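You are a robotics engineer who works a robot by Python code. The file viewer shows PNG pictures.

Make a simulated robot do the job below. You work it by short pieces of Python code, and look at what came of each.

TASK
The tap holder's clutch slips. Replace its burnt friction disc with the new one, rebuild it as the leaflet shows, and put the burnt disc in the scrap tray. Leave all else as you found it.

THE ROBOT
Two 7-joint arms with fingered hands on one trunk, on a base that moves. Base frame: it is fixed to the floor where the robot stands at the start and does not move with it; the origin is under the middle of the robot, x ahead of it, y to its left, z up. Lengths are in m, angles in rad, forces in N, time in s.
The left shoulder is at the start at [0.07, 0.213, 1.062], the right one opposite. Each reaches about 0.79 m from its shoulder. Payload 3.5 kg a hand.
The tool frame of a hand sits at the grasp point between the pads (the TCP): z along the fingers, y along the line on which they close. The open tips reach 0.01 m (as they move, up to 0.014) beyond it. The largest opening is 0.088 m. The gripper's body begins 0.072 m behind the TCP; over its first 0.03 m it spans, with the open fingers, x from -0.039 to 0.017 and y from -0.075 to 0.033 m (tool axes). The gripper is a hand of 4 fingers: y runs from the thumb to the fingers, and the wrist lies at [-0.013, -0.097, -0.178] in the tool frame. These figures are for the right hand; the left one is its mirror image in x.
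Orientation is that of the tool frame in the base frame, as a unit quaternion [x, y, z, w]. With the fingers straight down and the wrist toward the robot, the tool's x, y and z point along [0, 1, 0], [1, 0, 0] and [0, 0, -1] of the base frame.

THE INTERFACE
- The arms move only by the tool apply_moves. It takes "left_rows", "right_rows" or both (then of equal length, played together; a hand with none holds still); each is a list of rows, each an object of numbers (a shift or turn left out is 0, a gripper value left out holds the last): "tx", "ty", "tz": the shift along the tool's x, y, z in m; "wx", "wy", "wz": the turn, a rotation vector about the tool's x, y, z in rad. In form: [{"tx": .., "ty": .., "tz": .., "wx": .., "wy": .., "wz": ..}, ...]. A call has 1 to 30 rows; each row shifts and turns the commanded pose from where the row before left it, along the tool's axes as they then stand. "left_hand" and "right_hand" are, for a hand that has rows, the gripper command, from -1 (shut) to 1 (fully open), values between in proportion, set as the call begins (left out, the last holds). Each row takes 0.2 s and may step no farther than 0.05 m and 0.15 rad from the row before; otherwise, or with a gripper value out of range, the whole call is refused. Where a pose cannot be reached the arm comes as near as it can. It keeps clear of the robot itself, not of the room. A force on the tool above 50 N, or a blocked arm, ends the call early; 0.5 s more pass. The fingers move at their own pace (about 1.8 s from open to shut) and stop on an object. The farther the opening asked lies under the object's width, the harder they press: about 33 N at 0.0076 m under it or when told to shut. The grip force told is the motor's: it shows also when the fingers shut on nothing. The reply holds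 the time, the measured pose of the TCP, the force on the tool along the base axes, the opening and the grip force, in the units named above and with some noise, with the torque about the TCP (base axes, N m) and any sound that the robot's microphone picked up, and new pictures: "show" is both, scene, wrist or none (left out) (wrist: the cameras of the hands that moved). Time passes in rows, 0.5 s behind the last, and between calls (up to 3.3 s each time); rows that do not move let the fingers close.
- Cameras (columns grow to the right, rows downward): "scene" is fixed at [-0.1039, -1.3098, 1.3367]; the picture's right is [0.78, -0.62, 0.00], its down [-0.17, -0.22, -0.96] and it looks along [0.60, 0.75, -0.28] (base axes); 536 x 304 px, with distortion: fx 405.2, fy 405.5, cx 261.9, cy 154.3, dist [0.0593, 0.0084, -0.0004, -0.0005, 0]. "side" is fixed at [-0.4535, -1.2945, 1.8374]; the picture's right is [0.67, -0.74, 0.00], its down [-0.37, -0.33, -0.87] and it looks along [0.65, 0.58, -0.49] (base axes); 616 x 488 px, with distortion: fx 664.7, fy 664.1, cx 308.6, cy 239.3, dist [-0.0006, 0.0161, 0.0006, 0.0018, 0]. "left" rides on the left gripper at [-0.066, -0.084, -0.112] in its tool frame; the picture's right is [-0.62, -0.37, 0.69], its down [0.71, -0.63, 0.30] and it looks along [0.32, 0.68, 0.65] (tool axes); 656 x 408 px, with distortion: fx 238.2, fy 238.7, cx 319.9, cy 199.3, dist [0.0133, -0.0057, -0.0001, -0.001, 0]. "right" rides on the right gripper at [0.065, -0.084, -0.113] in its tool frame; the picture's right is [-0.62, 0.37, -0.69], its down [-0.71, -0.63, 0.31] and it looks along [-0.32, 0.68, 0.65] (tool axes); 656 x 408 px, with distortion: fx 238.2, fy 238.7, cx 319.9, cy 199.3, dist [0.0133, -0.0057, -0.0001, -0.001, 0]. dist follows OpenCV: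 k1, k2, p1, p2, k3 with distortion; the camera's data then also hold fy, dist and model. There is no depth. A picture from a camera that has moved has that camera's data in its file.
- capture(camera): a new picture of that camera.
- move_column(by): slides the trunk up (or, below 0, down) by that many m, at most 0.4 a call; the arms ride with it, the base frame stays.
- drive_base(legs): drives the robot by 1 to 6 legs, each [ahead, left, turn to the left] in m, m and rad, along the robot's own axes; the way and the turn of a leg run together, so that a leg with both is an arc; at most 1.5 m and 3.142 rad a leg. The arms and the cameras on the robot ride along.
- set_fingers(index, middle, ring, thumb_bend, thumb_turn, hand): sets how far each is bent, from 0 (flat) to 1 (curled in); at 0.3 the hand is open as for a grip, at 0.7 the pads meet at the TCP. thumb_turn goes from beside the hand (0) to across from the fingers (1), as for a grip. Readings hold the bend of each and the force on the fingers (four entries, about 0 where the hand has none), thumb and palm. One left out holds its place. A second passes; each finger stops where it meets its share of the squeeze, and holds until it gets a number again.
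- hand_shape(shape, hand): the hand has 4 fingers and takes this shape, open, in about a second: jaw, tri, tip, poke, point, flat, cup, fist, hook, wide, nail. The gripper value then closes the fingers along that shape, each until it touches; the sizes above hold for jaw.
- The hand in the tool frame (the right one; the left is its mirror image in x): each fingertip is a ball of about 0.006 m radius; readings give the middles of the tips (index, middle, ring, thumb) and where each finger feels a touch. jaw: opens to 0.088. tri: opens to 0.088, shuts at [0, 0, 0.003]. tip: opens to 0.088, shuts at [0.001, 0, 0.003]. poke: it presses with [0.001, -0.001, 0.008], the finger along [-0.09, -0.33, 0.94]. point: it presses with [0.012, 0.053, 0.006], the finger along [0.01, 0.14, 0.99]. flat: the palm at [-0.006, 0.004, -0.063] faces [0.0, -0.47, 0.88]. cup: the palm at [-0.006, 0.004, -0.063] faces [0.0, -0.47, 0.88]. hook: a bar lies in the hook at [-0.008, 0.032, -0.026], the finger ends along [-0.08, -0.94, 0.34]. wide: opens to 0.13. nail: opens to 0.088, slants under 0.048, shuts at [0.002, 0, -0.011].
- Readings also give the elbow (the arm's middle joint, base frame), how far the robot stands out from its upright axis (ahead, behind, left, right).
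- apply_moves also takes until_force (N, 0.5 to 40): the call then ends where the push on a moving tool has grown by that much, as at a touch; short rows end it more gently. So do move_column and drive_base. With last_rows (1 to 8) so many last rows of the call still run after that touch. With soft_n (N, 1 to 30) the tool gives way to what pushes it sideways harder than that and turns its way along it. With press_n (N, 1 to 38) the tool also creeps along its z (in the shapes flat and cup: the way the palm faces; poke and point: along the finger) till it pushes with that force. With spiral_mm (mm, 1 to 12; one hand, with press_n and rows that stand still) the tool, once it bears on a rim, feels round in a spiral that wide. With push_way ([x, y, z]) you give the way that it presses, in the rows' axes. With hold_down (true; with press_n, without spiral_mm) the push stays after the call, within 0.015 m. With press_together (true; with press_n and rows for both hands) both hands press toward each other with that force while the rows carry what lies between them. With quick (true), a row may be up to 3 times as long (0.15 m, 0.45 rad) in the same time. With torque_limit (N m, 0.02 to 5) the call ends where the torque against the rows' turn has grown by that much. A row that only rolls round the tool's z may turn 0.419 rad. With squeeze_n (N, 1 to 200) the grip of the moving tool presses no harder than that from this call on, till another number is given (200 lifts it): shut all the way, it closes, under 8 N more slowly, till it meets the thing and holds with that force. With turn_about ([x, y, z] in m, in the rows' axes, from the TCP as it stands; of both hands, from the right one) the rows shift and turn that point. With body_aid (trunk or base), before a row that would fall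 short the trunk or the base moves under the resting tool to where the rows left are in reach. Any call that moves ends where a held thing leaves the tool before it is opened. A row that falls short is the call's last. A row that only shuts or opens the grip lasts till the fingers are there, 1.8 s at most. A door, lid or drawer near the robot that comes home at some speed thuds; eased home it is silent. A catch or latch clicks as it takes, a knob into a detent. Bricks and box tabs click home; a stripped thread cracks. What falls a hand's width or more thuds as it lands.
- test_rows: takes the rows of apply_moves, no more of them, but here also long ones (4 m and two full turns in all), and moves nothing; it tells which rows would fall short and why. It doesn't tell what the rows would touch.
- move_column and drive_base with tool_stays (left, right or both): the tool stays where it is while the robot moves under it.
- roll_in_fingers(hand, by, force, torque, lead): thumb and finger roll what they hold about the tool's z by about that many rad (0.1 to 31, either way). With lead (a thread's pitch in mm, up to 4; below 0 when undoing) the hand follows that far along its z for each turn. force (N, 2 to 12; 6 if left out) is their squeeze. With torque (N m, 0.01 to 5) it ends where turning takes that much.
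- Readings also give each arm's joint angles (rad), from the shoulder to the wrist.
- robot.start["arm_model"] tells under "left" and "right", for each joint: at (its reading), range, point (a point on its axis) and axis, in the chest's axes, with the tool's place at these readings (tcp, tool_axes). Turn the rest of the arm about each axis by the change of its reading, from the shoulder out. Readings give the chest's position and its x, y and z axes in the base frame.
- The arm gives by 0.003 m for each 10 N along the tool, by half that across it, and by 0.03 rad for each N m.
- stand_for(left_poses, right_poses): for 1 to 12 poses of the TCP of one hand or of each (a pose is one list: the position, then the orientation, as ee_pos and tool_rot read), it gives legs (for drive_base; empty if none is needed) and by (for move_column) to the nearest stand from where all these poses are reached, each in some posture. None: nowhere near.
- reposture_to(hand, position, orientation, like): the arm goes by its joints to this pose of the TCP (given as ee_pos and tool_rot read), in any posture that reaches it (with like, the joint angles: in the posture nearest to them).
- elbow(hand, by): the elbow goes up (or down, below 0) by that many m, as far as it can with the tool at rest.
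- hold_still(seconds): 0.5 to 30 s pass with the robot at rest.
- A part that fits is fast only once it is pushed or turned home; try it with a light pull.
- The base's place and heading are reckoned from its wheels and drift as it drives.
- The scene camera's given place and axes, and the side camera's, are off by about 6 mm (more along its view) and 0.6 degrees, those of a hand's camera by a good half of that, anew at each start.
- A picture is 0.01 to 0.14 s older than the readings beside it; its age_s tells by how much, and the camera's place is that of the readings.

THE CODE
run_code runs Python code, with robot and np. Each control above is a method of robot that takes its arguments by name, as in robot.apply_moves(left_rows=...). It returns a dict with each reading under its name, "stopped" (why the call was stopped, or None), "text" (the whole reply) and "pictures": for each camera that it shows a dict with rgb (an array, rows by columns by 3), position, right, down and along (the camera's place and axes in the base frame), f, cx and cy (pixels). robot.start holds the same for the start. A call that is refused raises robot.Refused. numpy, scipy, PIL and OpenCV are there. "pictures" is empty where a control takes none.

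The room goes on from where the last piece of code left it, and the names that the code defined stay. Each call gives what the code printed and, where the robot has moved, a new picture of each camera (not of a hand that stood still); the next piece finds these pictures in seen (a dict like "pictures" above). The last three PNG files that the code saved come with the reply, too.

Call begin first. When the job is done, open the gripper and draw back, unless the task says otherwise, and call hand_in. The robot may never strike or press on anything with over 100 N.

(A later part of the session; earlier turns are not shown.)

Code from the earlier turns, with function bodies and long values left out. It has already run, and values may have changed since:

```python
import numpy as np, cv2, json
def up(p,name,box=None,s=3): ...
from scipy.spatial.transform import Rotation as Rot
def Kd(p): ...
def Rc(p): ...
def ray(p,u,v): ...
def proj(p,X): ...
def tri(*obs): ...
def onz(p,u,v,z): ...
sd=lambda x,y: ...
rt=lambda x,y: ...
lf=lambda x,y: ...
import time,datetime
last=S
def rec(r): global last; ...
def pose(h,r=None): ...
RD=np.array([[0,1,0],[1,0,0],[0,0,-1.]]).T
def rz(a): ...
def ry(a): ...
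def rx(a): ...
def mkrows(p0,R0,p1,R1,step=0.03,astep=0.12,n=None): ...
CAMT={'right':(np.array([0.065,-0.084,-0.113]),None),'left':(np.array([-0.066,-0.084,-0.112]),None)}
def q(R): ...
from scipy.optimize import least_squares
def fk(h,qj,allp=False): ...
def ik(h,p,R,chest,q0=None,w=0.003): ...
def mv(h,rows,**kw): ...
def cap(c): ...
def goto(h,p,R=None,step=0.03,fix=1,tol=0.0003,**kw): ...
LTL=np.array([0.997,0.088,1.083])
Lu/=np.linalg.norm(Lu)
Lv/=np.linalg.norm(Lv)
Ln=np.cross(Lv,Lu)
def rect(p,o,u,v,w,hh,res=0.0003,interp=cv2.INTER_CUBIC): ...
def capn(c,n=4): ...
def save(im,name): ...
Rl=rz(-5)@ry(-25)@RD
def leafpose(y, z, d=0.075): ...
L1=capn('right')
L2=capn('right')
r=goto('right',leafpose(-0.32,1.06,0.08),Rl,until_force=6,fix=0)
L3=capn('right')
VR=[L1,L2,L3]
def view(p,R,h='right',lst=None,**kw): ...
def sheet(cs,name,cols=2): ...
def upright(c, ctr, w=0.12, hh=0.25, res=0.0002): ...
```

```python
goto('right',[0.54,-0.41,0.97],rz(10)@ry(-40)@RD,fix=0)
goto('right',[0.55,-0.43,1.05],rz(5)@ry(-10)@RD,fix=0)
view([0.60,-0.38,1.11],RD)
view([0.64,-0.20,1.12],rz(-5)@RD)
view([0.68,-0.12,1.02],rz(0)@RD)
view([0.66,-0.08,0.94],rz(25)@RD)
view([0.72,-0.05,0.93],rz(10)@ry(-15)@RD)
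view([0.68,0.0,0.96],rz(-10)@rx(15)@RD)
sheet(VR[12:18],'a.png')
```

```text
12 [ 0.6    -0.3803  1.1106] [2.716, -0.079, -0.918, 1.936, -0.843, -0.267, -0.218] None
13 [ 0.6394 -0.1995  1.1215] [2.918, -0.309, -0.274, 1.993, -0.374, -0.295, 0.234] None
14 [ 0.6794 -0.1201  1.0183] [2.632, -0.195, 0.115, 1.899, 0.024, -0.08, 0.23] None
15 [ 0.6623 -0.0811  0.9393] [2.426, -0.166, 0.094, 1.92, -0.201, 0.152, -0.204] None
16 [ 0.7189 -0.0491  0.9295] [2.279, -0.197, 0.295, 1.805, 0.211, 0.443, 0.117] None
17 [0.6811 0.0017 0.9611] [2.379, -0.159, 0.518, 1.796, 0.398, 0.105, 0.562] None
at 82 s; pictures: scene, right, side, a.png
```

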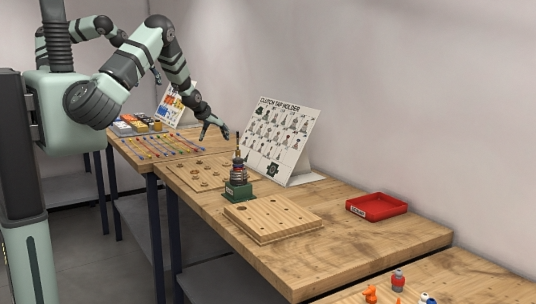

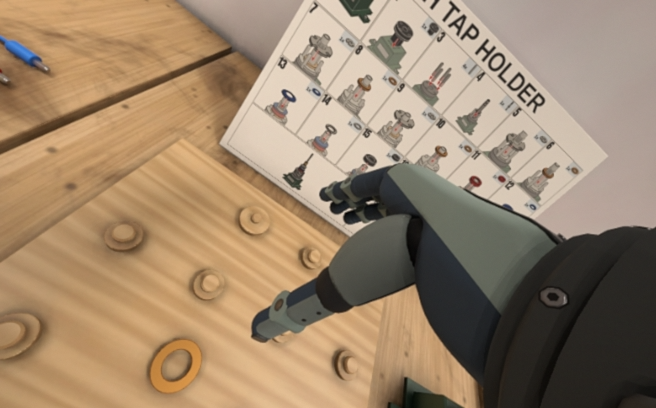

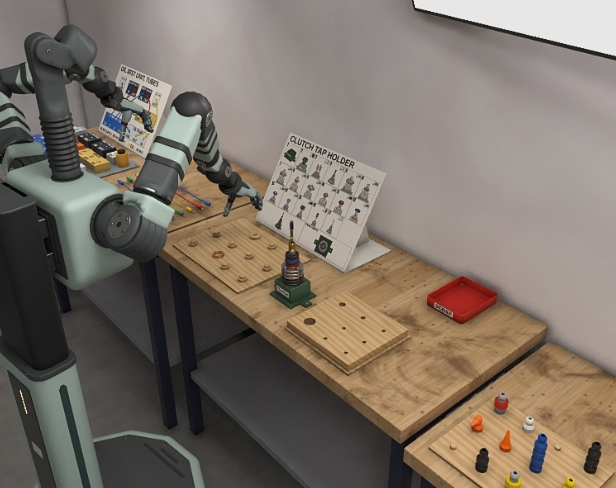

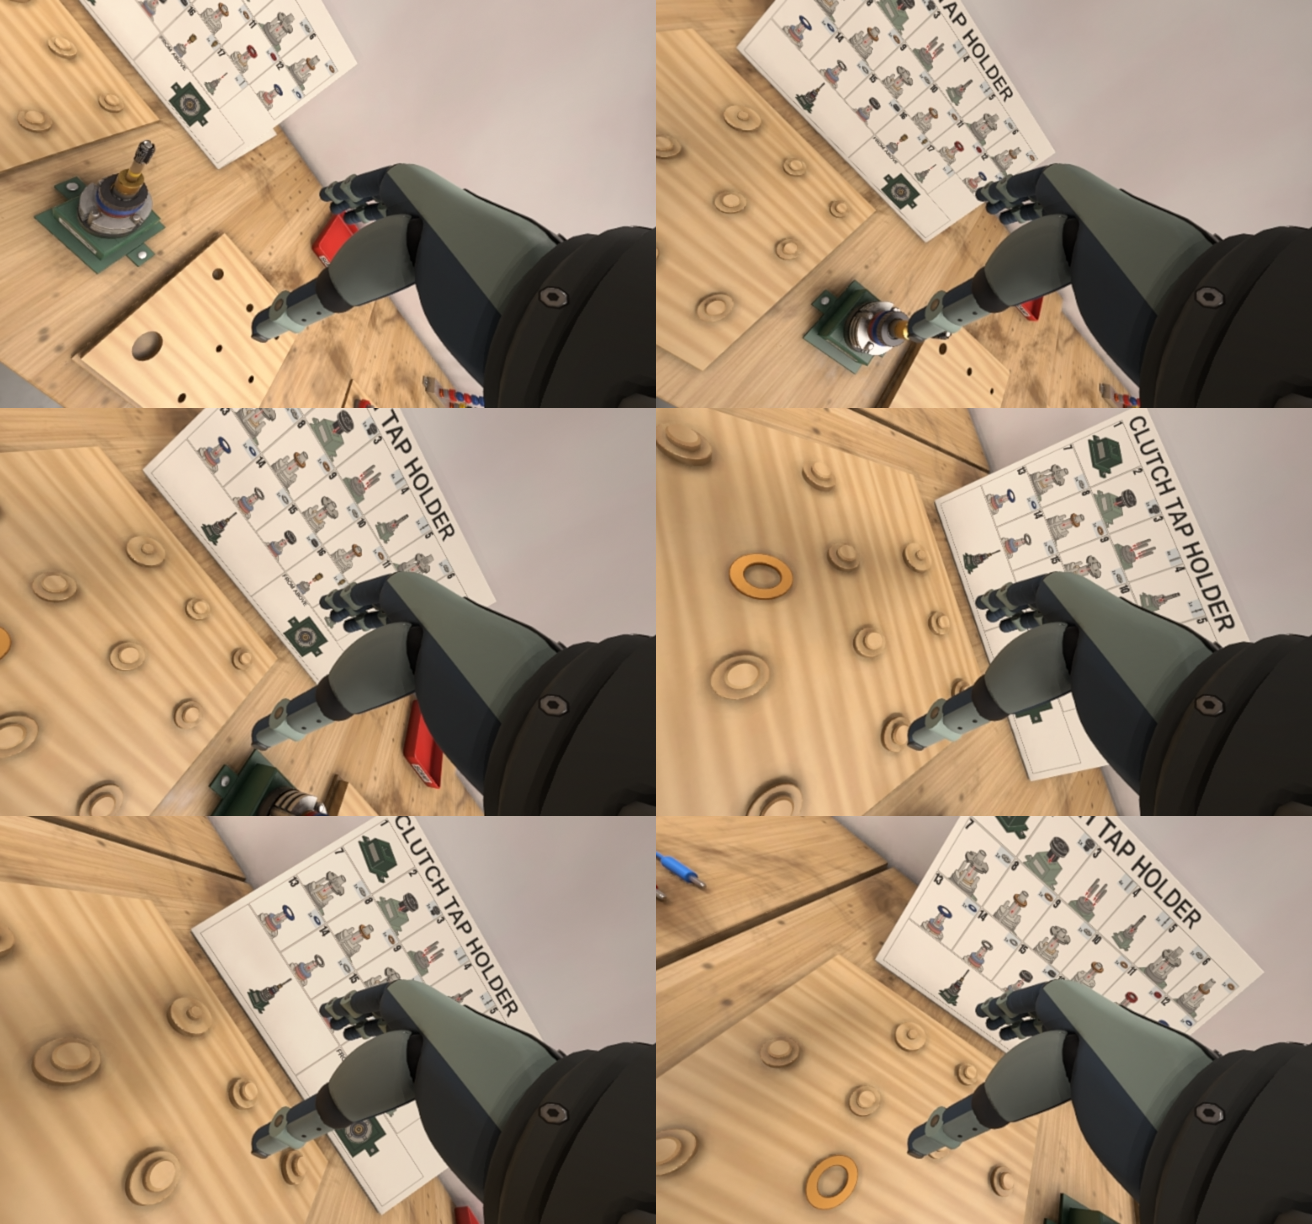

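```python
def handmask(h):
    m=np.full((408,656),255,np.uint8)
    if h=='right': poly=[(310,190),(345,165),(400,152),(440,168),(560,222),(656,215),(656,408),(472,408),(470,385),(425,330),(410,300),(330,328),(270,352),(243,345),(243,310),(315,268),(332,232)]
    else: poly=[(332,185),(295,160),(240,147),(200,162),(85,215),(0,205),(0,408),(175,408),(175,380),(222,325),(235,295),(315,325),(378,345),(400,335),(398,305),(328,262),(315,222)]
    cv2.fillPoly(m,[np.array(poly)],0);m[:4]=0;m[-4:]=0;m[:,:4]=0;m[:,-4:]=0;return m
def rays(p,uv):
    K,d=Kd(p);x=cv2.undistortPoints(np.asarray(uv,float).reshape(-1,1,2),K,d)[:,0]
    return np.c_[x,np.ones(len(x))]
PL={'leaf':(LTL+0.005*Lu+0.005*Lv,Lu,Lv,0.40,0.29),'table':(np.array([0.95,-0.1,0.824]),np.array([0,-1.,0]),np.array([-1.,0,0]),0.6,0.5)}
def prep(c,h,pl,res=0.0006):
    o,u,v,w,hh=PL[pl]
    g=cv2.cvtColor(rect(c,o,u,v,w,hh,res),cv2.COLOR_RGB2GRAY).astype(np.float32)
    cm=dict(c);cm['rgb']=handmask(h);m=rect(cm,o,u,v,w,hh,res,cv2.INTER_NEAREST)
    g=cv2.GaussianBlur(g,(0,0),1.2);bl=cv2.GaussianBlur(g,(0,0),10)
    return (g-bl)/(bl+10),cv2.erode(m,np.ones((45,45),np.uint8))
def matches(views,hs,pls=('leaf','table'),res=0.0006,pairs=None):
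    out=[]
    for pl in pls:
        o,u,v,w,hh=PL[pl]
        D=[prep(c,h,pl,res) for c,h in zip(views,hs)]
        for i in range(len(views)):
            gi,mi=D[i]
            pts=cv2.goodFeaturesToTrack(gi,60,0.03,25,mask=mi,blockSize=15)
            if pts is None: continue
            for j in range(i+1,len(views)):
                if pairs and not pairs(i,j): continue
                gj,mj=D[j];A=[];B=[]
                for x,y in pts[:,0].astype(int):
                    T=20;W=16
                    if min(x,y)<T+W or x>=gi.shape[1]-T-W or y>=gi.shape[0]-T-W or not mj[y,x]: continue
                    s=cv2.matchTemplate(gj[y-T-W:y+T+W+1,x-T-W:x+T+W+1],gi[y-T:y+T+1,x-T:x+T+1],cv2.TM_CCOEFF_NORMED)
                    _,mx,_,(a,b)=cv2.minMaxLoc(s)
                    if mx<0.88 or min(a,b)==0 or max(a,b)==2*W: continue
                    H=np.array([[s[b,a+1]-2*mx+s[b,a-1],(s[b+1,a+1]+s[b-1,a-1]-s[b+1,a-1]-s[b-1,a+1])/4],[0,s[b+1,a]-2*mx+s[b-1,a]]]);H[1,0]=H[0,1]
                    if np.linalg.eigvalsh(H).max()>-0.008: continue
                    d=-np.linalg.solve(H,[(s[b,a+1]-s[b,a-1])/2,(s[b+1,a]-s[b-1,a])/2])
                    A.append(o+res*(x*u+y*v));B.append(o+res*((x+a-W+d[0])*u+(y+b-W+d[1])*v))
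                if len(A)>=3:
                    out.append((pl,i,j,rays(views[i],proj(views[i],np.array(A))),rays(views[j],proj(views[j],np.array(B)))))
    return out
t0=time.time();M=matches(VR,['right']*len(VR));print(len(M),sum(len(m[3]) for m in M if m[0]=='leaf'),sum(len(m[3]) for m in M if m[0]=='table'),time.time()-t0)
def campose(c,he,dv=None):
    R=Rc(c).T;p=np.array(c['position'])+R@he[:3];R=R@Rot.from_rotvec(he[3:]).as_matrix()
    if dv is not None: p=p+dv[:3];R=Rot.from_rotvec(dv[3:]).as_matrix()@R
    return p,R
def solve(views,hs,M,sp=0.0003,sa=0.001,perview=True,x0=None):
    n=len(views)
    def f(x,raw=False):
        he={'right':x[:6],'left':x[6:12]};dv=x[18:].reshape(-1,6) if perview else np.zeros((n,6))
        cp=[campose(c,he[h],d) for c,h,d in zip(views,hs,dv)]
        pln={}
        for k,pl in enumerate(PL):
            o,u,v,w,hh=PL[pl];nn=np.cross(v,u);y=x[12+3*k:15+3*k];pln[pl]=(o+u*w/2+v*hh/2+nn*y[0],nn+y[1]*u+y[2]*v,u,v)
        rs=[]
        for pl,i,j,a,b in M:
            o,nn,u,v=pln[pl];X=[]
            for k,rr in((i,a),(j,b)):
                p,R=cp[k];d=rr@R.T;X.append(p+d*(((o-p)@nn)/(d@nn))[:,None])
            e=X[0]-X[1];rs.append(np.c_[e@u,e@v].ravel()*1000)
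        rs=np.concatenate(rs)
        if raw: return rs
        rs=rs/0.3;rs=np.sign(rs)*np.sqrt(np.log1p(rs*rs))/2
        pr=np.r_[x[0:3]/.004,x[3:6]/.007,x[6:9]/.004,x[9:12]/.007,x[16:18]/0.003]
        return np.r_[rs,pr,(dv/np.r_[[sp]*3,[sa]*3]).ravel() if perview else []]
    x=np.zeros(18+(6*n if perview else 0))
    if x0 is not None: x[:18]=x0[:18]
    s=least_squares(f,x,x_scale=0.001,max_nfev=25)
    return s.x,f(s.x,True),s
hs=['right']*len(VR)
x1,rs,s=solve(VR,hs,M,perview=False);print(x1*1000,np.median(abs(rs)),time.time()-t0)
x2,rs,s=solve(VR,hs,M,x0=x1);print(x2[:18]*1000,np.median(abs(rs)),time.time()-t0);print((x2[18:].reshape(-1,6)*1000).round(2))
print(np.sqrt(np.diag(np.linalg.inv(s.jac.T@s.jac)))[:18]*1000)
```

```text
code9:22: RuntimeWarning: overflow encountered in cast
  return cv2.remap(p['rgb'],U.astype(np.float32),V.astype(np.float32),interp)
137 2075 373 27.683708906173706
[  3.1548  -4.261   -1.922   -2.1678   1.5761   4.5184   0.       0.      -0.      -0.      -0.      -0.      10.9923 -16.8333  30.3202  -0.8243   5.6716
  -0.5771] 0.8669217601573848 31.544508934020996
[  1.4977  -2.4163  -0.8245  -2.0149   4.2599   1.7803   0.       0.       0.      -0.      -0.      -0.      10.2858 -25.5241  35.1276  -4.3193   1.2129
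   0.2384] 0.07860949562682237 53.74161076545715
[[ 0.65 -0.08  0.24 -0.51 -1.12  0.39]
 [ 0.67  0.48  0.36  0.28 -0.72  0.89]
 [-0.21  0.32 -0.85 -0.15  1.66  1.07]
 [ 0.18 -0.29 -0.04 -1.   -0.05 -1.21]
 [-0.08 -0.83  0.45 -0.07  0.06 -0.8 ]
 [ 0.14  0.28  0.02 -0.19 -0.29  0.53]
 [ 0.17  0.62 -0.35 -0.98 -0.71  0.88]
 [-0.15  0.19 -0.05  0.33  0.58  0.66]
 [ 0.09 -0.65  0.24 -1.42 -1.5  -1.17]
 [ 0.26  0.23  0.2  -0.11 -1.26 -0.02]
 [ 0.17 -0.06 -0.16  2.22  0.94 -0.18]
 [-0.51  0.38  0.32 -0.83 -1.42  2.18]
 [-0.21  0.38 -0.32  0.79  1.13  1.17]
 [-0.47  0.4   0.37  0.61  0.33  0.55]
 [-0.08 -0.29 -0.39  0.84  1.21 -1.41]
 [-0.38 -0.37 -0.21 -0.56  0.62 -0.87]
 [ 0.25 -0.15 -0.15 -0.1   0.41 -0.21]
 [-0.47 -0.55  0.33 -1.25 -0.48 -1.39]]
[0.2989 0.4021 0.3575 0.5906 0.6969 0.5297 4.     4.     4.     7.     7.     7.     0.3314 0.7459 0.8645 0.3343 1.0617 1.1085]
at 82 s; pictures: none, as the robot has not moved
```

```python
for c in VR[3:]:
    p,R=c['tool'];print((R.T@(c['position']-p)*1000).round(2),(Rot.from_matrix((R.T@Rc(c).T)@CAMT['right'][1].T).as_rotvec()*1000).round(1),((c['position']-p-R@np.array([0.065,-0.084,-0.113]))*1000).round(2))
x3,rs,s=solve(VR,hs,M,perview=False,x0=x2);print(x3*1000,np.median(abs(rs)))
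x4,rs,s=solve(VR,hs,M,sp=0.0005,sa=0.0015,x0=x2);print(x4[:18]*1000,np.median(abs(rs)));print((x4[18:].reshape(-1,6)*1000).round(2))
print(last['chest position'],last['chest axes'],last['robot x, y, heading'])
```

```text
[  65.6   -84.85 -111.98] [ 0.7 -2.3 -1.4] [-0.85  0.6  -1.02]
[  67.32  -84.58 -111.63] [-1.  -2.3  0.5] [-0.97  2.18 -1.38]
[  65.95  -84.93 -113.11] [ 1.2 -4.7  2. ] [-1.08  0.77 -0.13]
[  65.18  -85.59 -111.89] [ 0.1 -3.  -0.2] [-1.33 -0.88 -1.1 ]
[  65.3   -84.52 -112.27] [-0.  -4.   0.5] [-0.08  0.33 -0.89]
[  65.07  -84.77 -111.46] [ 1.4 -4.5  2. ] [-0.93  0.31 -1.42]
[  63.08  -85.96 -111.5 ] [ 0.4 -3.6  3.3] [-0.79 -2.21 -2.07]
[  64.59  -83.95 -112.22] [ 1.7 -7.4  1.3] [ 0.64 -0.3  -0.51]
[  64.63  -84.47 -112.01] [-0.5 -4.   1.7] [ 0.57 -0.33 -0.96]
[  65.6   -83.48 -113.14] [ 2.2 -5.5  3. ] [0.52 0.6  0.14]
[  64.51  -83.08 -110.97] [-0.1 -3.8  1. ] [ 0.87 -0.56 -2.03]
[  66.04  -83.78 -112.23] [-4.2 -4.5  1.1] [ 0.21  1.05 -0.77]
[  66.58  -83.83 -112.09] [ 0.7 -6.   0.5] [-0.5   1.5  -0.92]
[  66.58  -84.24 -112.98] [-0.2 -4.7  2.4] [-0.5   1.51 -0.07]
[  65.45  -84.19 -111.97] [ 0.9 -5.6  1. ] [-0.06  0.73 -0.88]
[  2.8435  -4.5018  -1.9841  -2.6725   3.514    4.3044   0.      -0.       0.      -0.      -0.      -0.      11.2993 -15.3136  32.4949  -1.6246   4.4914
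  -3.4672] 0.847280672321585
[  1.4971  -2.4784  -0.7662  -2.0923   4.3563   1.4537   0.      -0.      -0.       0.      -0.       0.      10.1994 -25.9153  35.2829  -4.2947   1.0311
   0.4087] 0.06930350731167564
[[ 0.76 -0.09  0.26 -0.4  -0.66  0.47]
 [ 0.79  0.56  0.41  0.31 -0.14  0.49]
 [-0.19  0.36 -0.96 -0.24  1.44  1.12]
 [ 0.26 -0.28 -0.02 -0.98 -0.02 -1.18]
 [ 0.05 -1.07  0.58  0.26  0.34 -0.33]
 [ 0.18  0.36  0.04 -0.3  -0.39  0.34]
 [ 0.18  0.64 -0.46 -1.01 -1.12  0.69]
 [-0.19  0.24  0.03  0.27  0.49  0.75]
 [ 0.11 -0.71  0.27 -1.48 -1.58 -1.16]
 [ 0.32  0.31  0.27 -0.17 -1.19 -0.12]
 [ 0.27 -0.11 -0.2   2.29  0.86  0.02]
 [-0.75  0.53  0.41 -0.99 -1.29  1.83]
 [-0.29  0.44 -0.44  0.79  0.69  1.05]
 [-0.54  0.66  0.43  0.39  0.26 -0.03]
 [-0.11 -0.4  -0.47  1.16  0.95 -1.32]
 [-0.48 -0.51 -0.29 -0.5   0.49 -0.78]
 [ 0.29 -0.21 -0.24 -0.04  0.34 -0.16]
 [-0.66 -0.73  0.41 -0.95 -0.37 -0.94]]
[0.1338, 0.0019, 1.1613] [[1.0, -0.0001, -0.0026], [0.0001, 1.0, -0.0015], [0.0026, 0.0015, 1.0]] [0.1298, 0.0018, -0.001]
at 82 s; pictures: none, as the robot has not moved
```

```python
goto('right',[0.66,-0.08,0.96],rz(0)@RD,fix=0);rec(robot.hold_still(seconds=0.5))
EX=[]
def snap():
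    r=rec(robot.hold_still(seconds=0.5));c=capn('right',2);c['tool']=pose('right');c['q']=r['right_joint angles'];c['chest']=(r['chest position'],r['chest axes']);EX.append(c)
snap()
for d in [dict(tx=.01),dict(tx=-.01),dict(ty=.01),dict(ty=-.01),dict(tz=.01),dict(tz=-.01),dict(tz=-.03),dict(tx=.001)]:
    mv('right',[d,{k:0.0 for k in d},{k:-v for k,v in d.items()}]);snap()
m=handmask('right');g0=cv2.cvtColor(EX[0]['rgb'],cv2.COLOR_RGB2GRAY)
pts=cv2.goodFeaturesToTrack(g0,200,0.02,8,mask=cv2.erode(m,np.ones((15,15),np.uint8)))
def depthpts(c,uv):
    p,R=campose(c,x4[:6]);d=rays(c,uv)@R.T
    t1=(0.826-p[2])/d[:,2];t2=((LTL-0.0*Ln+Ln*0.010-p)@Ln)/(d@Ln);t=np.where((t2>0)&((t2<t1)|(t1<0)),t2,t1);return p+d*t[:,None]
X=depthpts(EX[0],pts[:,0]);K,dd=Kd(EX[0])
for c in EX:
    g=cv2.cvtColor(c['rgb'],cv2.COLOR_RGB2GRAY);p1,st,er=cv2.calcOpticalFlowPyrLK(g0,g,pts,None,winSize=(15,15))
    ok,rv,tv,inl=cv2.solvePnPRansac(X,p1[:,0].astype(float),K,dd,reprojectionError=0.4)
    R=cv2.Rodrigues(rv)[0].T;p=-R@tv[:,0]
    Rt=R@CAMT['right'][1].T;tcp=p-Rt@np.array([0.065,-0.084,-0.113])
    f=np.array(c['chest'][0])+np.array(c['chest'][1]).T@fk('right',c['q'])[0]
    tc=c['position']-Rc(c).T@CAMT['right'][1].T@np.array([0.065,-0.084,-0.113])
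    if c is EX[0]: ref=(tcp,c['tool'][0],tc,f,R)
    print(len(inl),'true',((tcp-ref[0])*1e3).round(2),(Rot.from_matrix(R@ref[4].T).as_rotvec()*1e3).round(1),'ee',((c['tool'][0]-ref[1])*1e3).round(2),'cam',((tc-ref[2])*1e3).round(2),'fk',((f-ref[3])*1e3).round(2))
```

```text
190 true [0. 0. 0.] [0. 0. 0.] ee [0. 0. 0.] cam [0. 0. 0.] fk [0. 0. 0.]
164 true [ 0.16 -1.17 -0.02] [-1.7  2.2 -0.1] ee [ 0.7 -1.1 -0.1] cam [ 0.03 -2.95 -0.85] fk [ 1.33 -1.93 -1.03]
164 true [-0.4  -1.09 -0.03] [-2.   1.8  0.3] ee [-1.  -0.6  1.2] cam [-0.46 -2.67 -0.73] fk [ 0.96 -1.93 -0.61]
173 true [-1.31 -1.22 -0.33] [-1.2  2.3  0.5] ee [-2.2 -0.5 -0.1] cam [-2.27 -2.72 -1.02] fk [-1.06 -0.85 -2.14]
164 true [-0.72 -0.68  0.34] [-1.9  2.4  0. ] ee [-1.  -0.8  0.6] cam [ 0.   -1.21  0.67] fk [ 0.65 -1.46 -0.98]
136 true [-0.83 -1.68 -0.71] [-1.6  1.8  0.5] ee [-1.3 -1.3  0.4] cam [ 0.21 -2.85 -0.49] fk [-0.44 -1.95 -2.32]
177 true [ 0.13 -1.03  0.25] [-2.3  1.4 -0.2] ee [ 0.7 -0.1  0.6] cam [ 1.19 -2.42  0.6 ] fk [ 0.28 -1.67 -1.31]
158 true [ 1.29 -0.57  2.06] [-1.9  2.1  0. ] ee [ 0.2 -0.1  2.3] cam [ 2.36 -0.29  0.55] fk [ 1.95 -0.94  0.57]
160 true [-0.24 -1.57  0.71] [-1.8  1.7 -0.1] ee [-0.7 -1.5  1.2] cam [ 0.44 -2.14 -0.19] fk [ 0.4  -2.75 -0.74]
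at 97 s; pictures: scene, right, side
```

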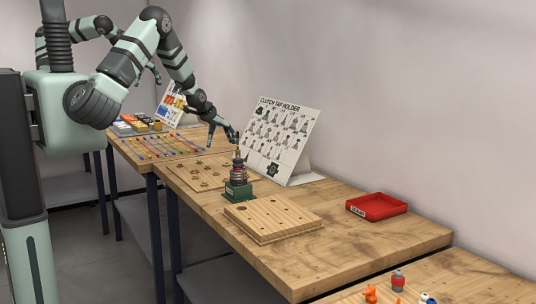

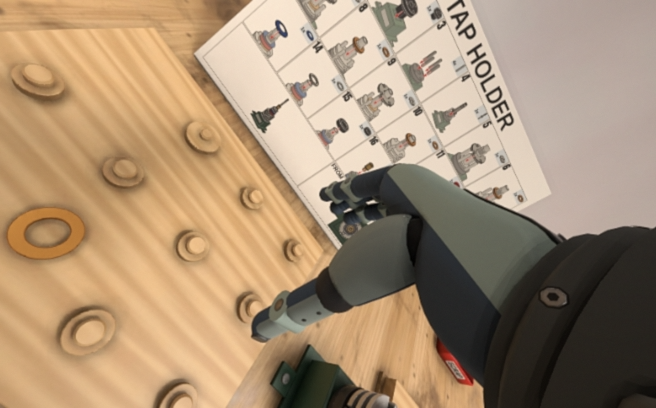

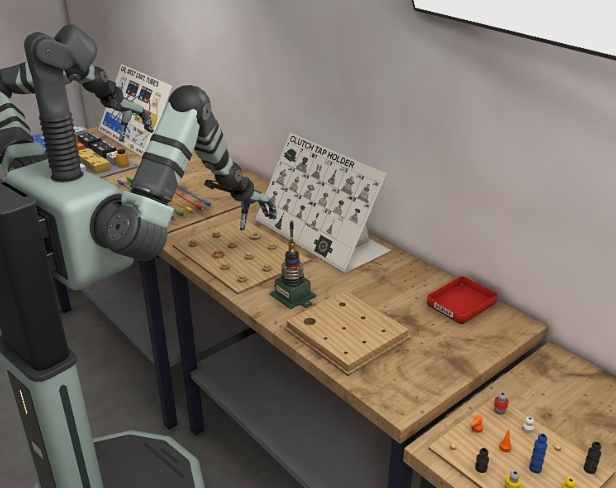

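```python
HE={'right':x4[:6].copy(),'left':np.zeros(6)}
def withpose(c,p,R):
    d=dict(c);d['position']=p;d['right'],d['down'],d['along']=R.T;return d
KF=[withpose(c,*campose(c,HE['right'],d)) for c,d in zip(VR,x4[18:].reshape(-1,6))]
o,u,v,w,hh=PL['leaf'];nn=np.cross(v,u);y=x4[12:15];cen=o+u*w/2+v*hh/2+nn*y[0];n2=nn+y[1]*u+y[2]*v;n2/=np.linalg.norm(n2)
u2=u-n2*(u@n2);u2/=np.linalg.norm(u2);v2=np.cross(u2,n2);v2*=np.sign(v2@v)
PL['leaf']=(cen-u2*w/2-v2*hh/2,u2,v2,w,hh);print(PL['leaf'],n2)
PL['table']=(np.array([0.95,-0.1,0.8197]),np.array([0,-1.,0]),np.array([-1.,0,0]),0.6,0.5)
def top(c,ctr,w=0.08,res=0.0002,hh=None):
    hh=hh or w
    return rect(c,np.array(ctr,float)+[hh/2,w/2,0],np.array([0,-1.,0]),np.array([-1.,0,0]),w,hh,res)
ims=[top(KF[i],[0.67,-0.01,0.829],0.38,0.0005,0.30) for i in (13,14,15,17)]
sheet(ims,'a.png')
```

```text
(array([0.9854, 0.0841, 1.0842]), array([-0.1203, -0.9927,  0.0129]), array([-0.497 ,  0.049 , -0.8663]), 0.4, 0.29) [-0.8593  0.1107  0.4993]
at 97 s; pictures: a.png
```

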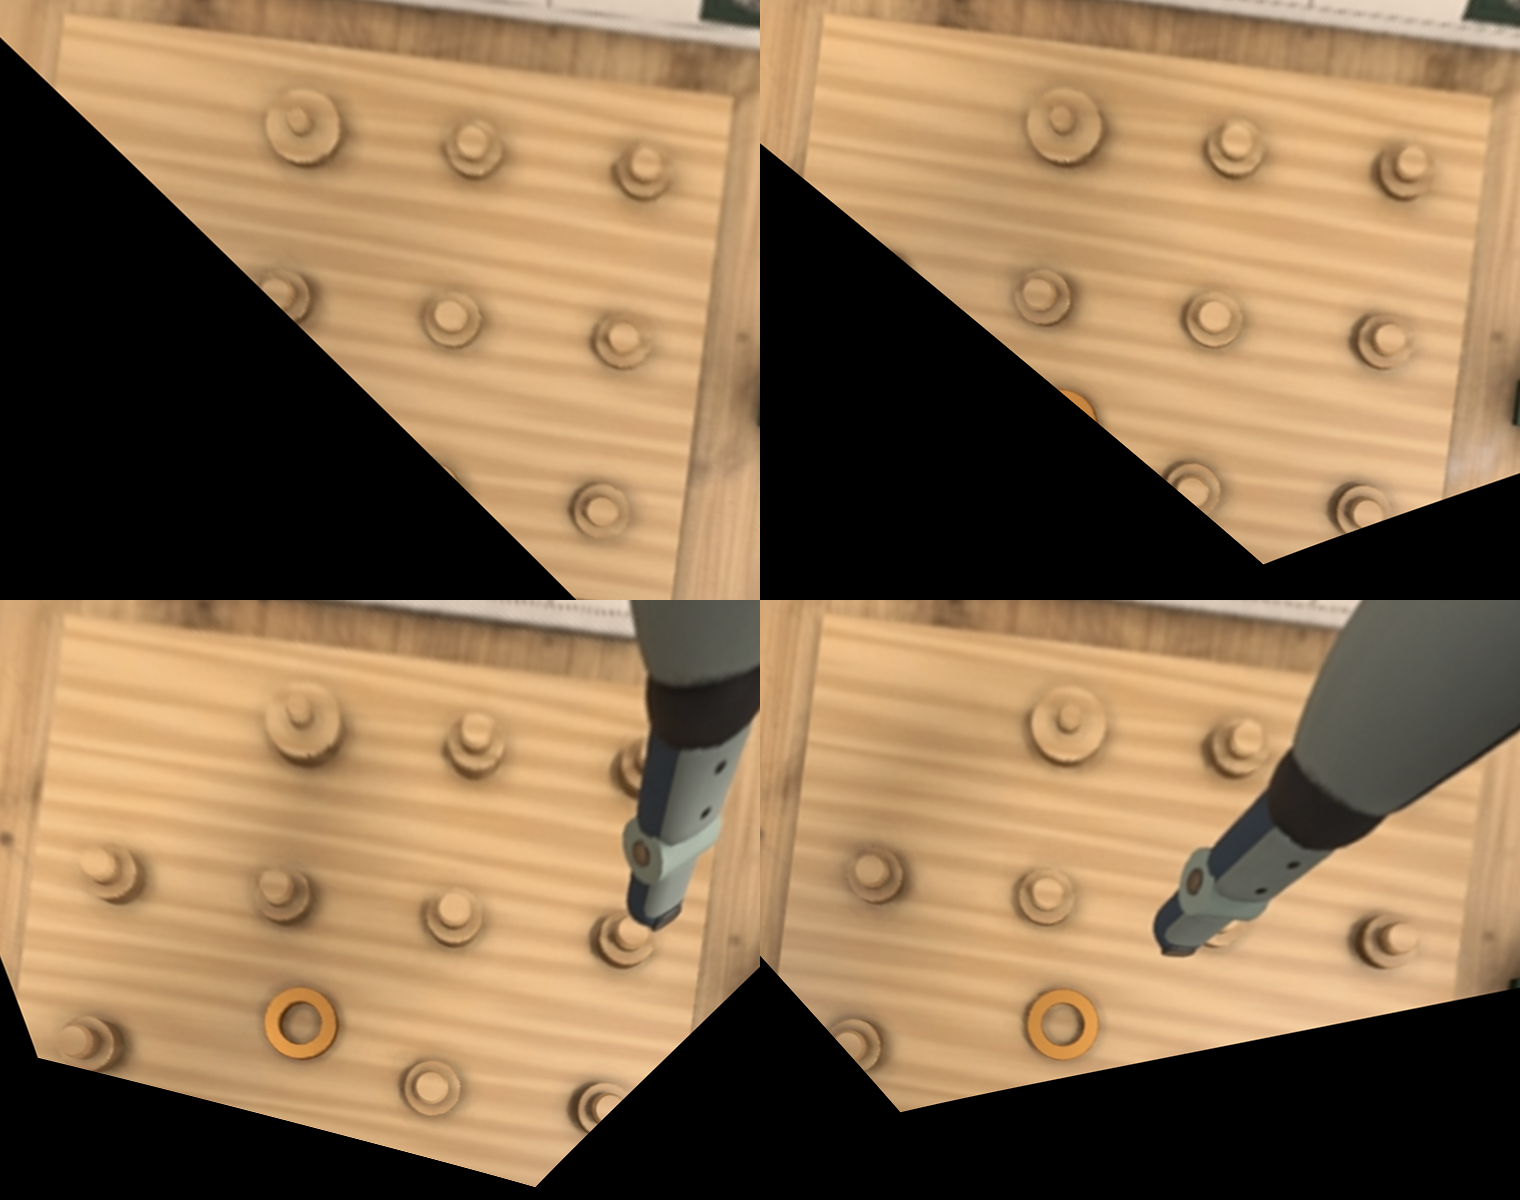

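```python
def colcent(c,kind):
    hsv=cv2.cvtColor(c['rgb'],cv2.COLOR_RGB2HSV).astype(int)
    if kind=='yellow': m=(hsv[...,0]>=21)&(hsv[...,0]<=32)&(hsv[...,1]>150)&(hsv[...,2]>130)
    uv=proj(c,[0.615,-0.268,0.998])[0];Y,X=np.mgrid[:408,:656];m&=((X-uv[0])**2+(Y-uv[1])**2<14**2)
    return (X[m].mean(),Y[m].mean(),m.sum()) if m.sum()>5 else None
ob=[]
for i in (4,8,9,10,11):
    a=colcent(KF[i],'yellow');print(i,a)
    if a: ob.append((KF[i],a[0],a[1]))
print(tri(*ob))
def gridup(c,ctr,w=0.08,z0=0.86,z1=1.05,res=0.00015,lab=True):
    ctr=np.array([ctr[0],ctr[1],(z0+z1)/2]);im=upright(c,ctr,w,z1-z0,res).copy()
    cx=int(round(w/2/res))
    for y in range(0,im.shape[0],8): im[y:y+3,cx]=(0,255,0)
    for z in np.arange(np.ceil(z0*200)/200,z1,0.005):
        y=int(round((z1-z)/res));big=round(z*1000)%10==0
        cv2.line(im,(0,y),(25 if big else 12,y),(0,255,255),1)
        if big and lab: cv2.putText(im,'%d'%round(z*1000),(27,y+4),0,0.45,(0,255,255),1)
    for x in np.arange(-0.05,0.051,0.005):
        xx=int(round(cx+x/res));cv2.line(im,(xx,0),(xx,20 if round(x*1000)%10==0 else 10),(0,255,255),1)
    return im
AX=tri(*ob)[0][:2]
save(np.hstack([gridup(KF[i],AX) for i in (8,10,11)]),'a.png');print([KF[i]['position'] for i in (8,10,11)])
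```

```text
4 (np.float64(13.009174311926605), np.float64(46.42201834862385), np.int64(109))
8 (np.float64(148.83098591549296), np.float64(71.83098591549296), np.int64(71))
9 (np.float64(235.4), np.float64(64.86666666666666), np.int64(45))
10 (np.float64(232.27906976744185), np.float64(76.32558139534883), np.int64(43))
11 (np.float64(258.7631578947368), np.float64(56.55263157894737), np.int64(38))
(array([ 0.6102, -0.2695,  0.9989]), [array([-6.8, -3.5]), array([-0.3, -1. ]), array([1. , 0.4]), array([0.3, 1.2]), array([-0.6,  1.4])])
[array([ 0.5327, -0.4476,  1.1304]), array([ 0.3906, -0.3608,  0.9813]), array([ 0.4148, -0.3321,  0.9232])]
at 97 s; pictures: a.png
```

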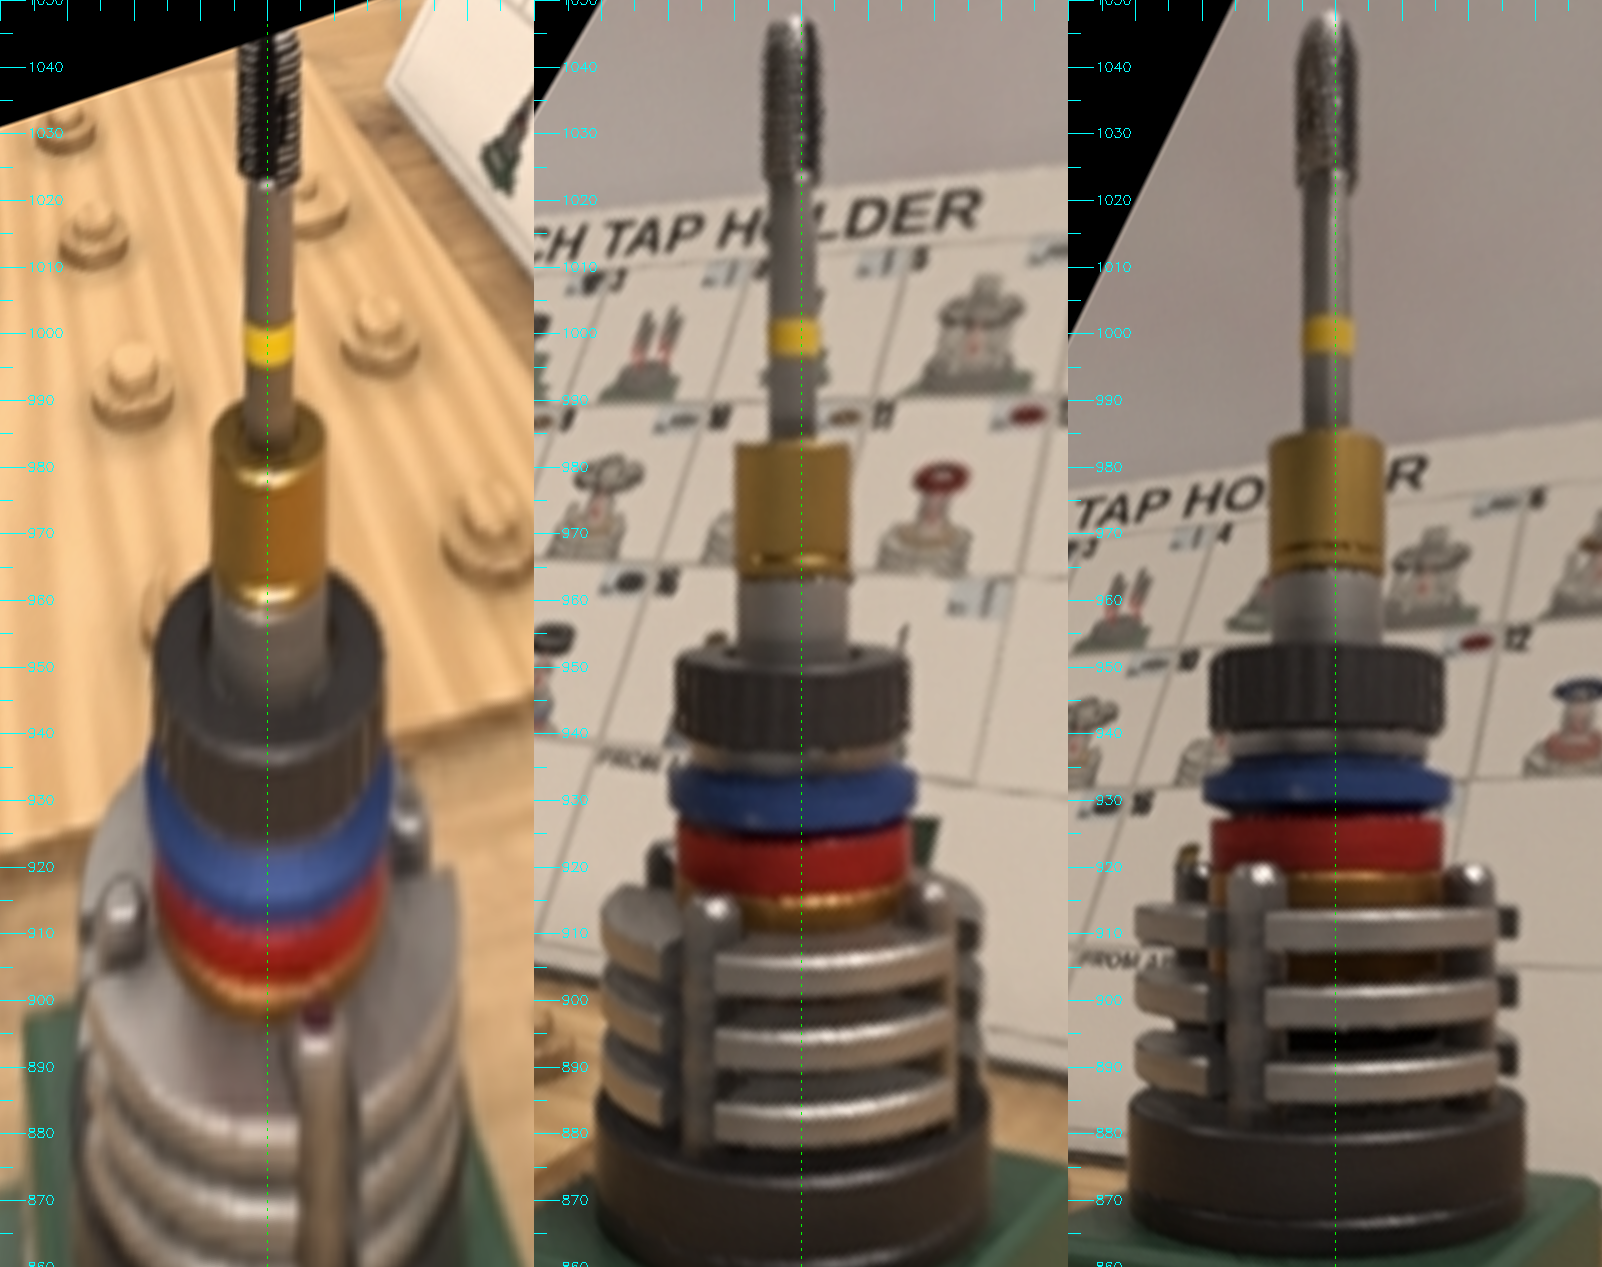

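```python
AX=np.array([0.6111,-0.2679])
goto('right',[0.62,-0.08,1.0],RD,fix=0)
still=lambda n:[dict(tx=0.0)]*n
SH={};pics=[]
for sh in ('jaw','tri','tip','nail'):
    r=rec(robot.hand_shape(shape=sh,hand='right'));SH[sh]=[]
    for g in (0.7,0.4,0.1,-0.1,-0.3,-0.6,-0.8):
        r=mv('right',still(4),right_hand=g);T=np.array(r['right_fingertips'])*1000
        SH[sh].append((g,r['right_finger_gap'],T));print(sh,g,r['right_finger_gap'],T.round(1).tolist(),r['right_bend'])
        if g==-0.1: pics.append(cap('right'))
sheet([cv2.resize(p['rgb'][120:380,180:480],None,fx=2,fy=2,interpolation=cv2.INTER_CUBIC) for p in pics],'a.png')
```

```text
jaw 0.7 0.0757 [[5.1, 43.1, 4.0], [-8.8, 42.3, 3.0], [-22.7, 44.0, 0.6], [0.3, -43.0, 3.0]] [0.36, 0.36, 0.36, 0.35, 0.98]
jaw 0.4 0.06 [[4.8, 36.2, 3.9], [-9.0, 37.3, 2.7], [-22.8, 36.8, 0.7], [-1.0, -36.8, 2.2]] [0.42, 0.42, 0.42, 0.44, 0.99]
jaw 0.1 0.0476 [[5.1, 29.8, 4.6], [-9.0, 29.9, 2.9], [-23.1, 30.6, 0.4], [0.4, -30.8, 2.0]] [0.48, 0.48, 0.48, 0.49, 1.0]
jaw -0.1 0.039 [[5.1, 26.2, 2.9], [-9.1, 26.6, 3.0], [-23.4, 25.9, 0.2], [-0.5, -26.2, 2.7]] [0.52, 0.52, 0.52, 0.53, 1.0]
jaw -0.3 0.0282 [[5.2, 20.7, 4.0], [-9.3, 21.1, 3.5], [-22.7, 22.4, 0.5], [0.2, -22.4, 2.8]] [0.56, 0.56, 0.56, 0.57, 1.0]
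jaw -0.6 0.0167 [[5.2, 14.0, 2.7], [-9.0, 14.1, 3.2], [-23.1, 15.7, -0.5], [-0.4, -15.4, 3.5]] [0.63, 0.62, 0.62, 0.63, 1.0]
jaw -0.8 0.0084 [[4.8, 9.8, 3.3], [-8.8, 9.8, 4.2], [-23.7, 11.7, -0.3], [0.2, -9.5, 2.8]] [0.66, 0.66, 0.65, 0.66, 1.0]
tri 0.7 0.0768 [[6.3, 39.6, 4.9], [-7.0, 42.8, 1.7], [-20.5, -5.8, -45.2], [-0.2, -43.9, 1.6]] [0.36, 0.36, 0.95, 0.36, 0.98]
tri 0.4 0.0619 [[6.4, 35.7, 3.4], [-7.7, 36.9, 2.6], [-20.5, -5.8, -45.2], [-0.1, -37.8, 2.5]] [0.42, 0.42, 0.95, 0.42, 0.99]
tri 0.1 0.0486 [[6.6, 29.6, 3.3], [-8.0, 29.6, 3.0], [-20.5, -5.8, -45.2], [0.2, -30.7, 3.6]] [0.48, 0.49, 0.95, 0.48, 1.0]
tri -0.1 0.0387 [[6.7, 25.0, 2.5], [-7.8, 26.0, 2.5], [-21.1, -6.2, -46.7], [-0.4, -25.8, 3.1]] [0.53, 0.52, 0.95, 0.53, 1.0]
tri -0.3 0.0297 [[7.2, 20.8, 3.7], [-8.0, 20.4, 2.8], [-21.1, -6.2, -46.7], [0.0, -22.5, 3.5]] [0.56, 0.57, 0.95, 0.56, 1.0]
tri -0.6 0.0161 [[7.2, 15.7, 3.0], [-7.9, 15.5, 2.5], [-21.1, -6.2, -46.7], [-0.1, -14.8, 3.0]] [0.62, 0.63, 0.95, 0.63, 1.0]
tri -0.8 0.007 [[6.8, 10.1, 3.5], [-7.0, 9.7, 3.5], [-21.1, -6.2, -46.7], [-0.2, -11.2, 2.6]] [0.67, 0.66, 0.95, 0.68, 1.0]
tip 0.7 0.0775 [[-0.2, 43.4, 3.2], [-7.9, -3.8, -39.8], [-21.1, -6.2, -46.7], [-0.3, -43.6, 3.2]] [0.36, 0.94, 0.95, 0.33, 0.98]
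tip 0.4 0.0644 [[-0.6, 36.0, 3.0], [-7.2, -2.2, -40.1], [-21.1, -6.2, -46.7], [0.3, -38.4, 3.1]] [0.42, 0.93, 0.95, 0.39, 1.0]
tip 0.1 0.047 [[0.6, 29.7, 3.3], [-7.2, -2.2, -40.1], [-20.5, -5.5, -46.5], [0.3, -30.8, 2.4]] [0.47, 0.93, 0.95, 0.5, 1.0]
tip -0.1 0.0396 [[-0.3, 26.2, 3.0], [-7.2, -2.2, -40.1], [-20.5, -5.5, -46.5], [0.2, -26.0, 2.0]] [0.51, 0.93, 0.95, 0.53, 1.0]
tip -0.3 0.0308 [[0.3, 20.9, 3.3], [-7.6, -2.7, -40.5], [-21.0, -6.6, -47.2], [0.0, -21.8, 3.3]] [0.56, 0.93, 0.95, 0.57, 1.0]
tip -0.6 0.0162 [[-0.4, 15.2, 3.6], [-7.6, -2.7, -40.5], [-20.8, -5.9, -46.0], [0.6, -16.2, 2.8]] [0.61, 0.93, 0.95, 0.63, 1.0]
tip -0.8 0.0099 [[0.6, 9.9, 3.3], [-7.6, -2.7, -40.5], [-20.9, -6.0, -46.7], [0.9, -11.0, 2.8]] [0.66, 0.93, 0.95, 0.66, 1.0]
nail 0.7 0.0761 [[0.5, 31.8, 5.7], [-6.7, -3.1, -41.3], [-21.8, -5.9, -48.2], [0.0, -34.0, 3.8]] [0.42, 0.94, 0.96, 0.38, 0.99]
nail 0.4 0.0609 [[-0.2, 35.5, -3.6], [-7.1, -3.0, -40.1], [-20.8, -5.7, -46.0], [-0.7, -37.3, -4.1]] [0.45, 0.93, 0.95, 0.38, 1.0]
nail 0.1 0.0492 [[-0.3, 30.2, -9.8], [-7.2, -3.2, -38.8], [-20.8, -5.7, -46.0], [-0.2, -31.1, -11.0]] [0.55, 0.93, 0.95, 0.38, 1.0]
nail -0.1 0.0409 [[-0.3, 25.6, -10.8], [-7.2, -3.2, -38.8], [-20.8, -5.7, -46.0], [0.6, -26.0, -11.6]] [0.59, 0.93, 0.95, 0.39, 1.0]
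nail -0.3 0.0301 [[0.9, 21.2, -9.7], [-7.2, -3.2, -38.8], [-20.8, -5.7, -46.0], [1.2, -22.5, -11.3]] [0.66, 0.93, 0.95, 0.48, 1.0]
nail -0.6 0.0174 [[2.7, 15.3, -10.6], [-7.0, -3.1, -39.7], [-20.8, -5.7, -46.0], [1.5, -15.2, -12.7]] [0.72, 0.93, 0.95, 0.5, 1.0]
nail -0.8 0.0084 [[1.8, 10.4, -9.8], [-7.6, -2.7, -38.9], [-20.8, -5.7, -46.0], [2.9, -10.8, -10.8]] [0.73, 0.93, 0.95, 0.5, 1.0]
at 145 s; pictures: scene, right, side, a.png
```

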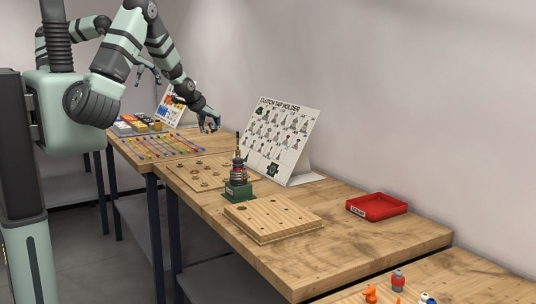

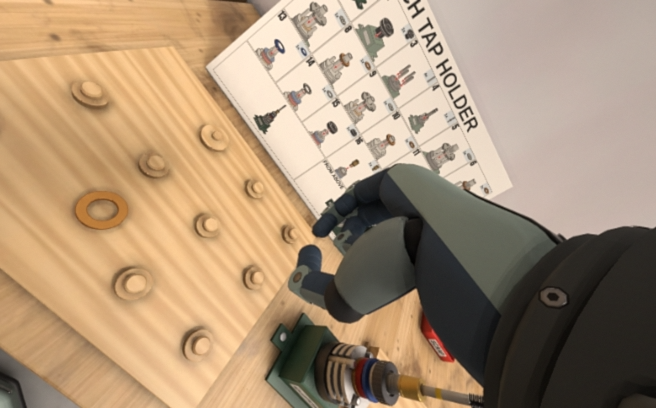

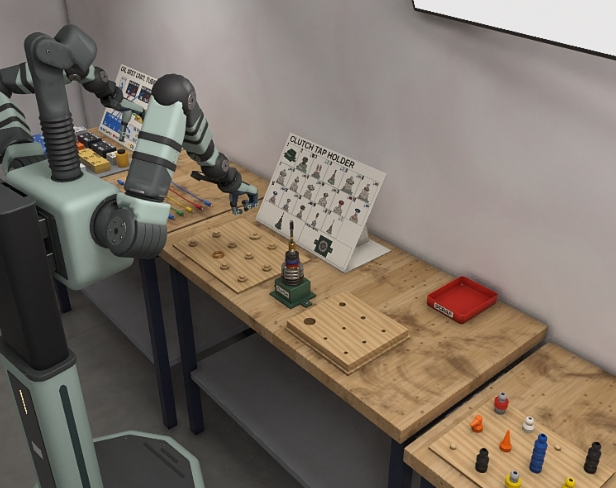

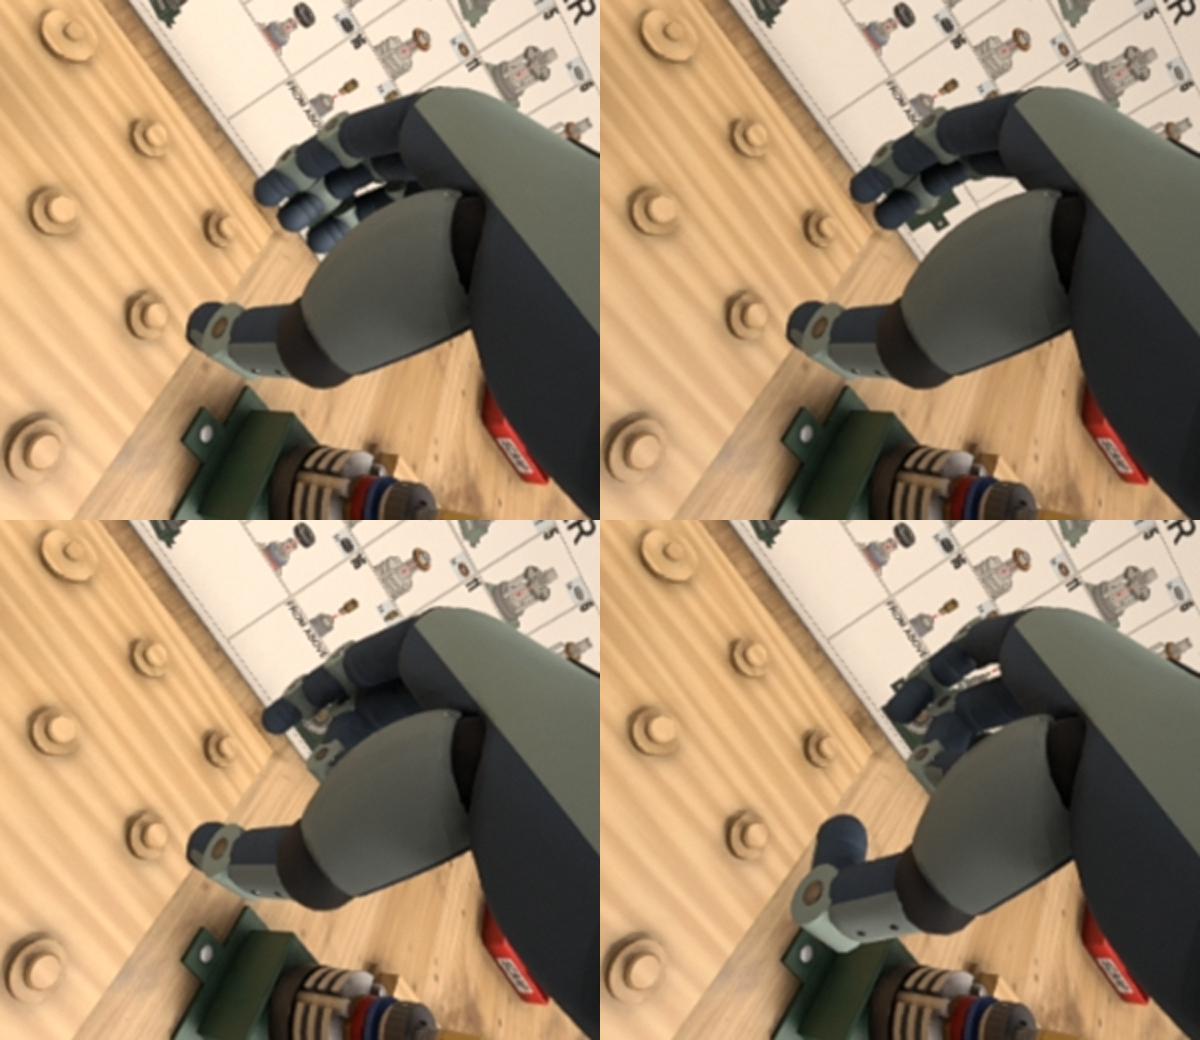

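```python
r=rec(robot.hand_shape(shape='tri',hand='right'))
def hp(im,s=8):
    g=cv2.cvtColor(im,cv2.COLOR_RGB2GRAY).astype(np.float32);g=cv2.GaussianBlur(g,(0,0),1.0);b=cv2.GaussianBlur(g,(0,0),s);return (g-b)/(b+10)
def vmask(c,ctr,w,res,hh=None,h='right'):
    cm=dict(c);cm['rgb']=handmask(h);return cv2.erode(top(cm,ctr,w,res,hh),np.ones((15,15),np.uint8))>250
def sweep(idx,ctr,w,zs,res=0.0004,hh=None,views=None):
    out=[];views=views or KF
    for z in zs:
        G=[(hp(top(views[i],[*ctr,z],w,res,hh)),vmask(views[i],[*ctr,z],w,res,hh)) for i in idx];sc=[]
        for a in range(len(G)):
            for b in range(a):
                m=G[a][1]&G[b][1]
                if m.mean()>0.3: sc.append(np.corrcoef(G[a][0][m],G[b][0][m])[0,1])
        out.append(np.mean(sc))
    return np.array(out)
zs=np.arange(0.818,0.83,0.001);print(np.c_[zs,sweep([13,14,15,16,17],(0.705,-0.05),0.12,zs,hh=0.03),sweep([14,15,16,17],(0.72,0.05),0.12,zs,hh=0.03)])
zs=np.arange(0.836,0.856,0.001);print(np.c_[zs,sweep([4,5,6,7,8,9,10,12],(0.62,-0.43),0.06,zs,hh=0.09)])
```

```text
[[0.818  0.5415 0.633 ]
 [0.819  0.6019 0.6835]
 [0.82   0.6635 0.7338]
 [0.821  0.7237 0.7816]
 [0.822  0.7813 0.8267]
 [0.823  0.8346 0.8681]
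 [0.824  0.8814 0.9051]
 [0.825  0.92   0.9359]
 [0.826  0.9501 0.9586]
 [0.827  0.9705 0.971 ]
 [0.828  0.9803 0.973 ]
 [0.829  0.9789 0.9664]
 [0.83   0.9667 0.9516]]
[[0.836  0.1843]
 [0.837  0.2049]
 [0.838  0.2366]
 [0.839  0.2806]
 [0.84   0.3323]
 [0.841  0.3882]
 [0.842  0.4506]
 [0.843  0.5238]
 [0.844  0.6137]
 [0.845  0.724 ]
 [0.846  0.8442]
 [0.847  0.9337]
 [0.848  0.9411]
 [0.849  0.856 ]
 [0.85   0.725 ]
 [0.851  0.5992]
 [0.852  0.4977]
 [0.853  0.4184]
 [0.854  0.3539]
 [0.855  0.2973]
 [0.856  0.2475]]
at 145 s; pictures: scene, right, side
```

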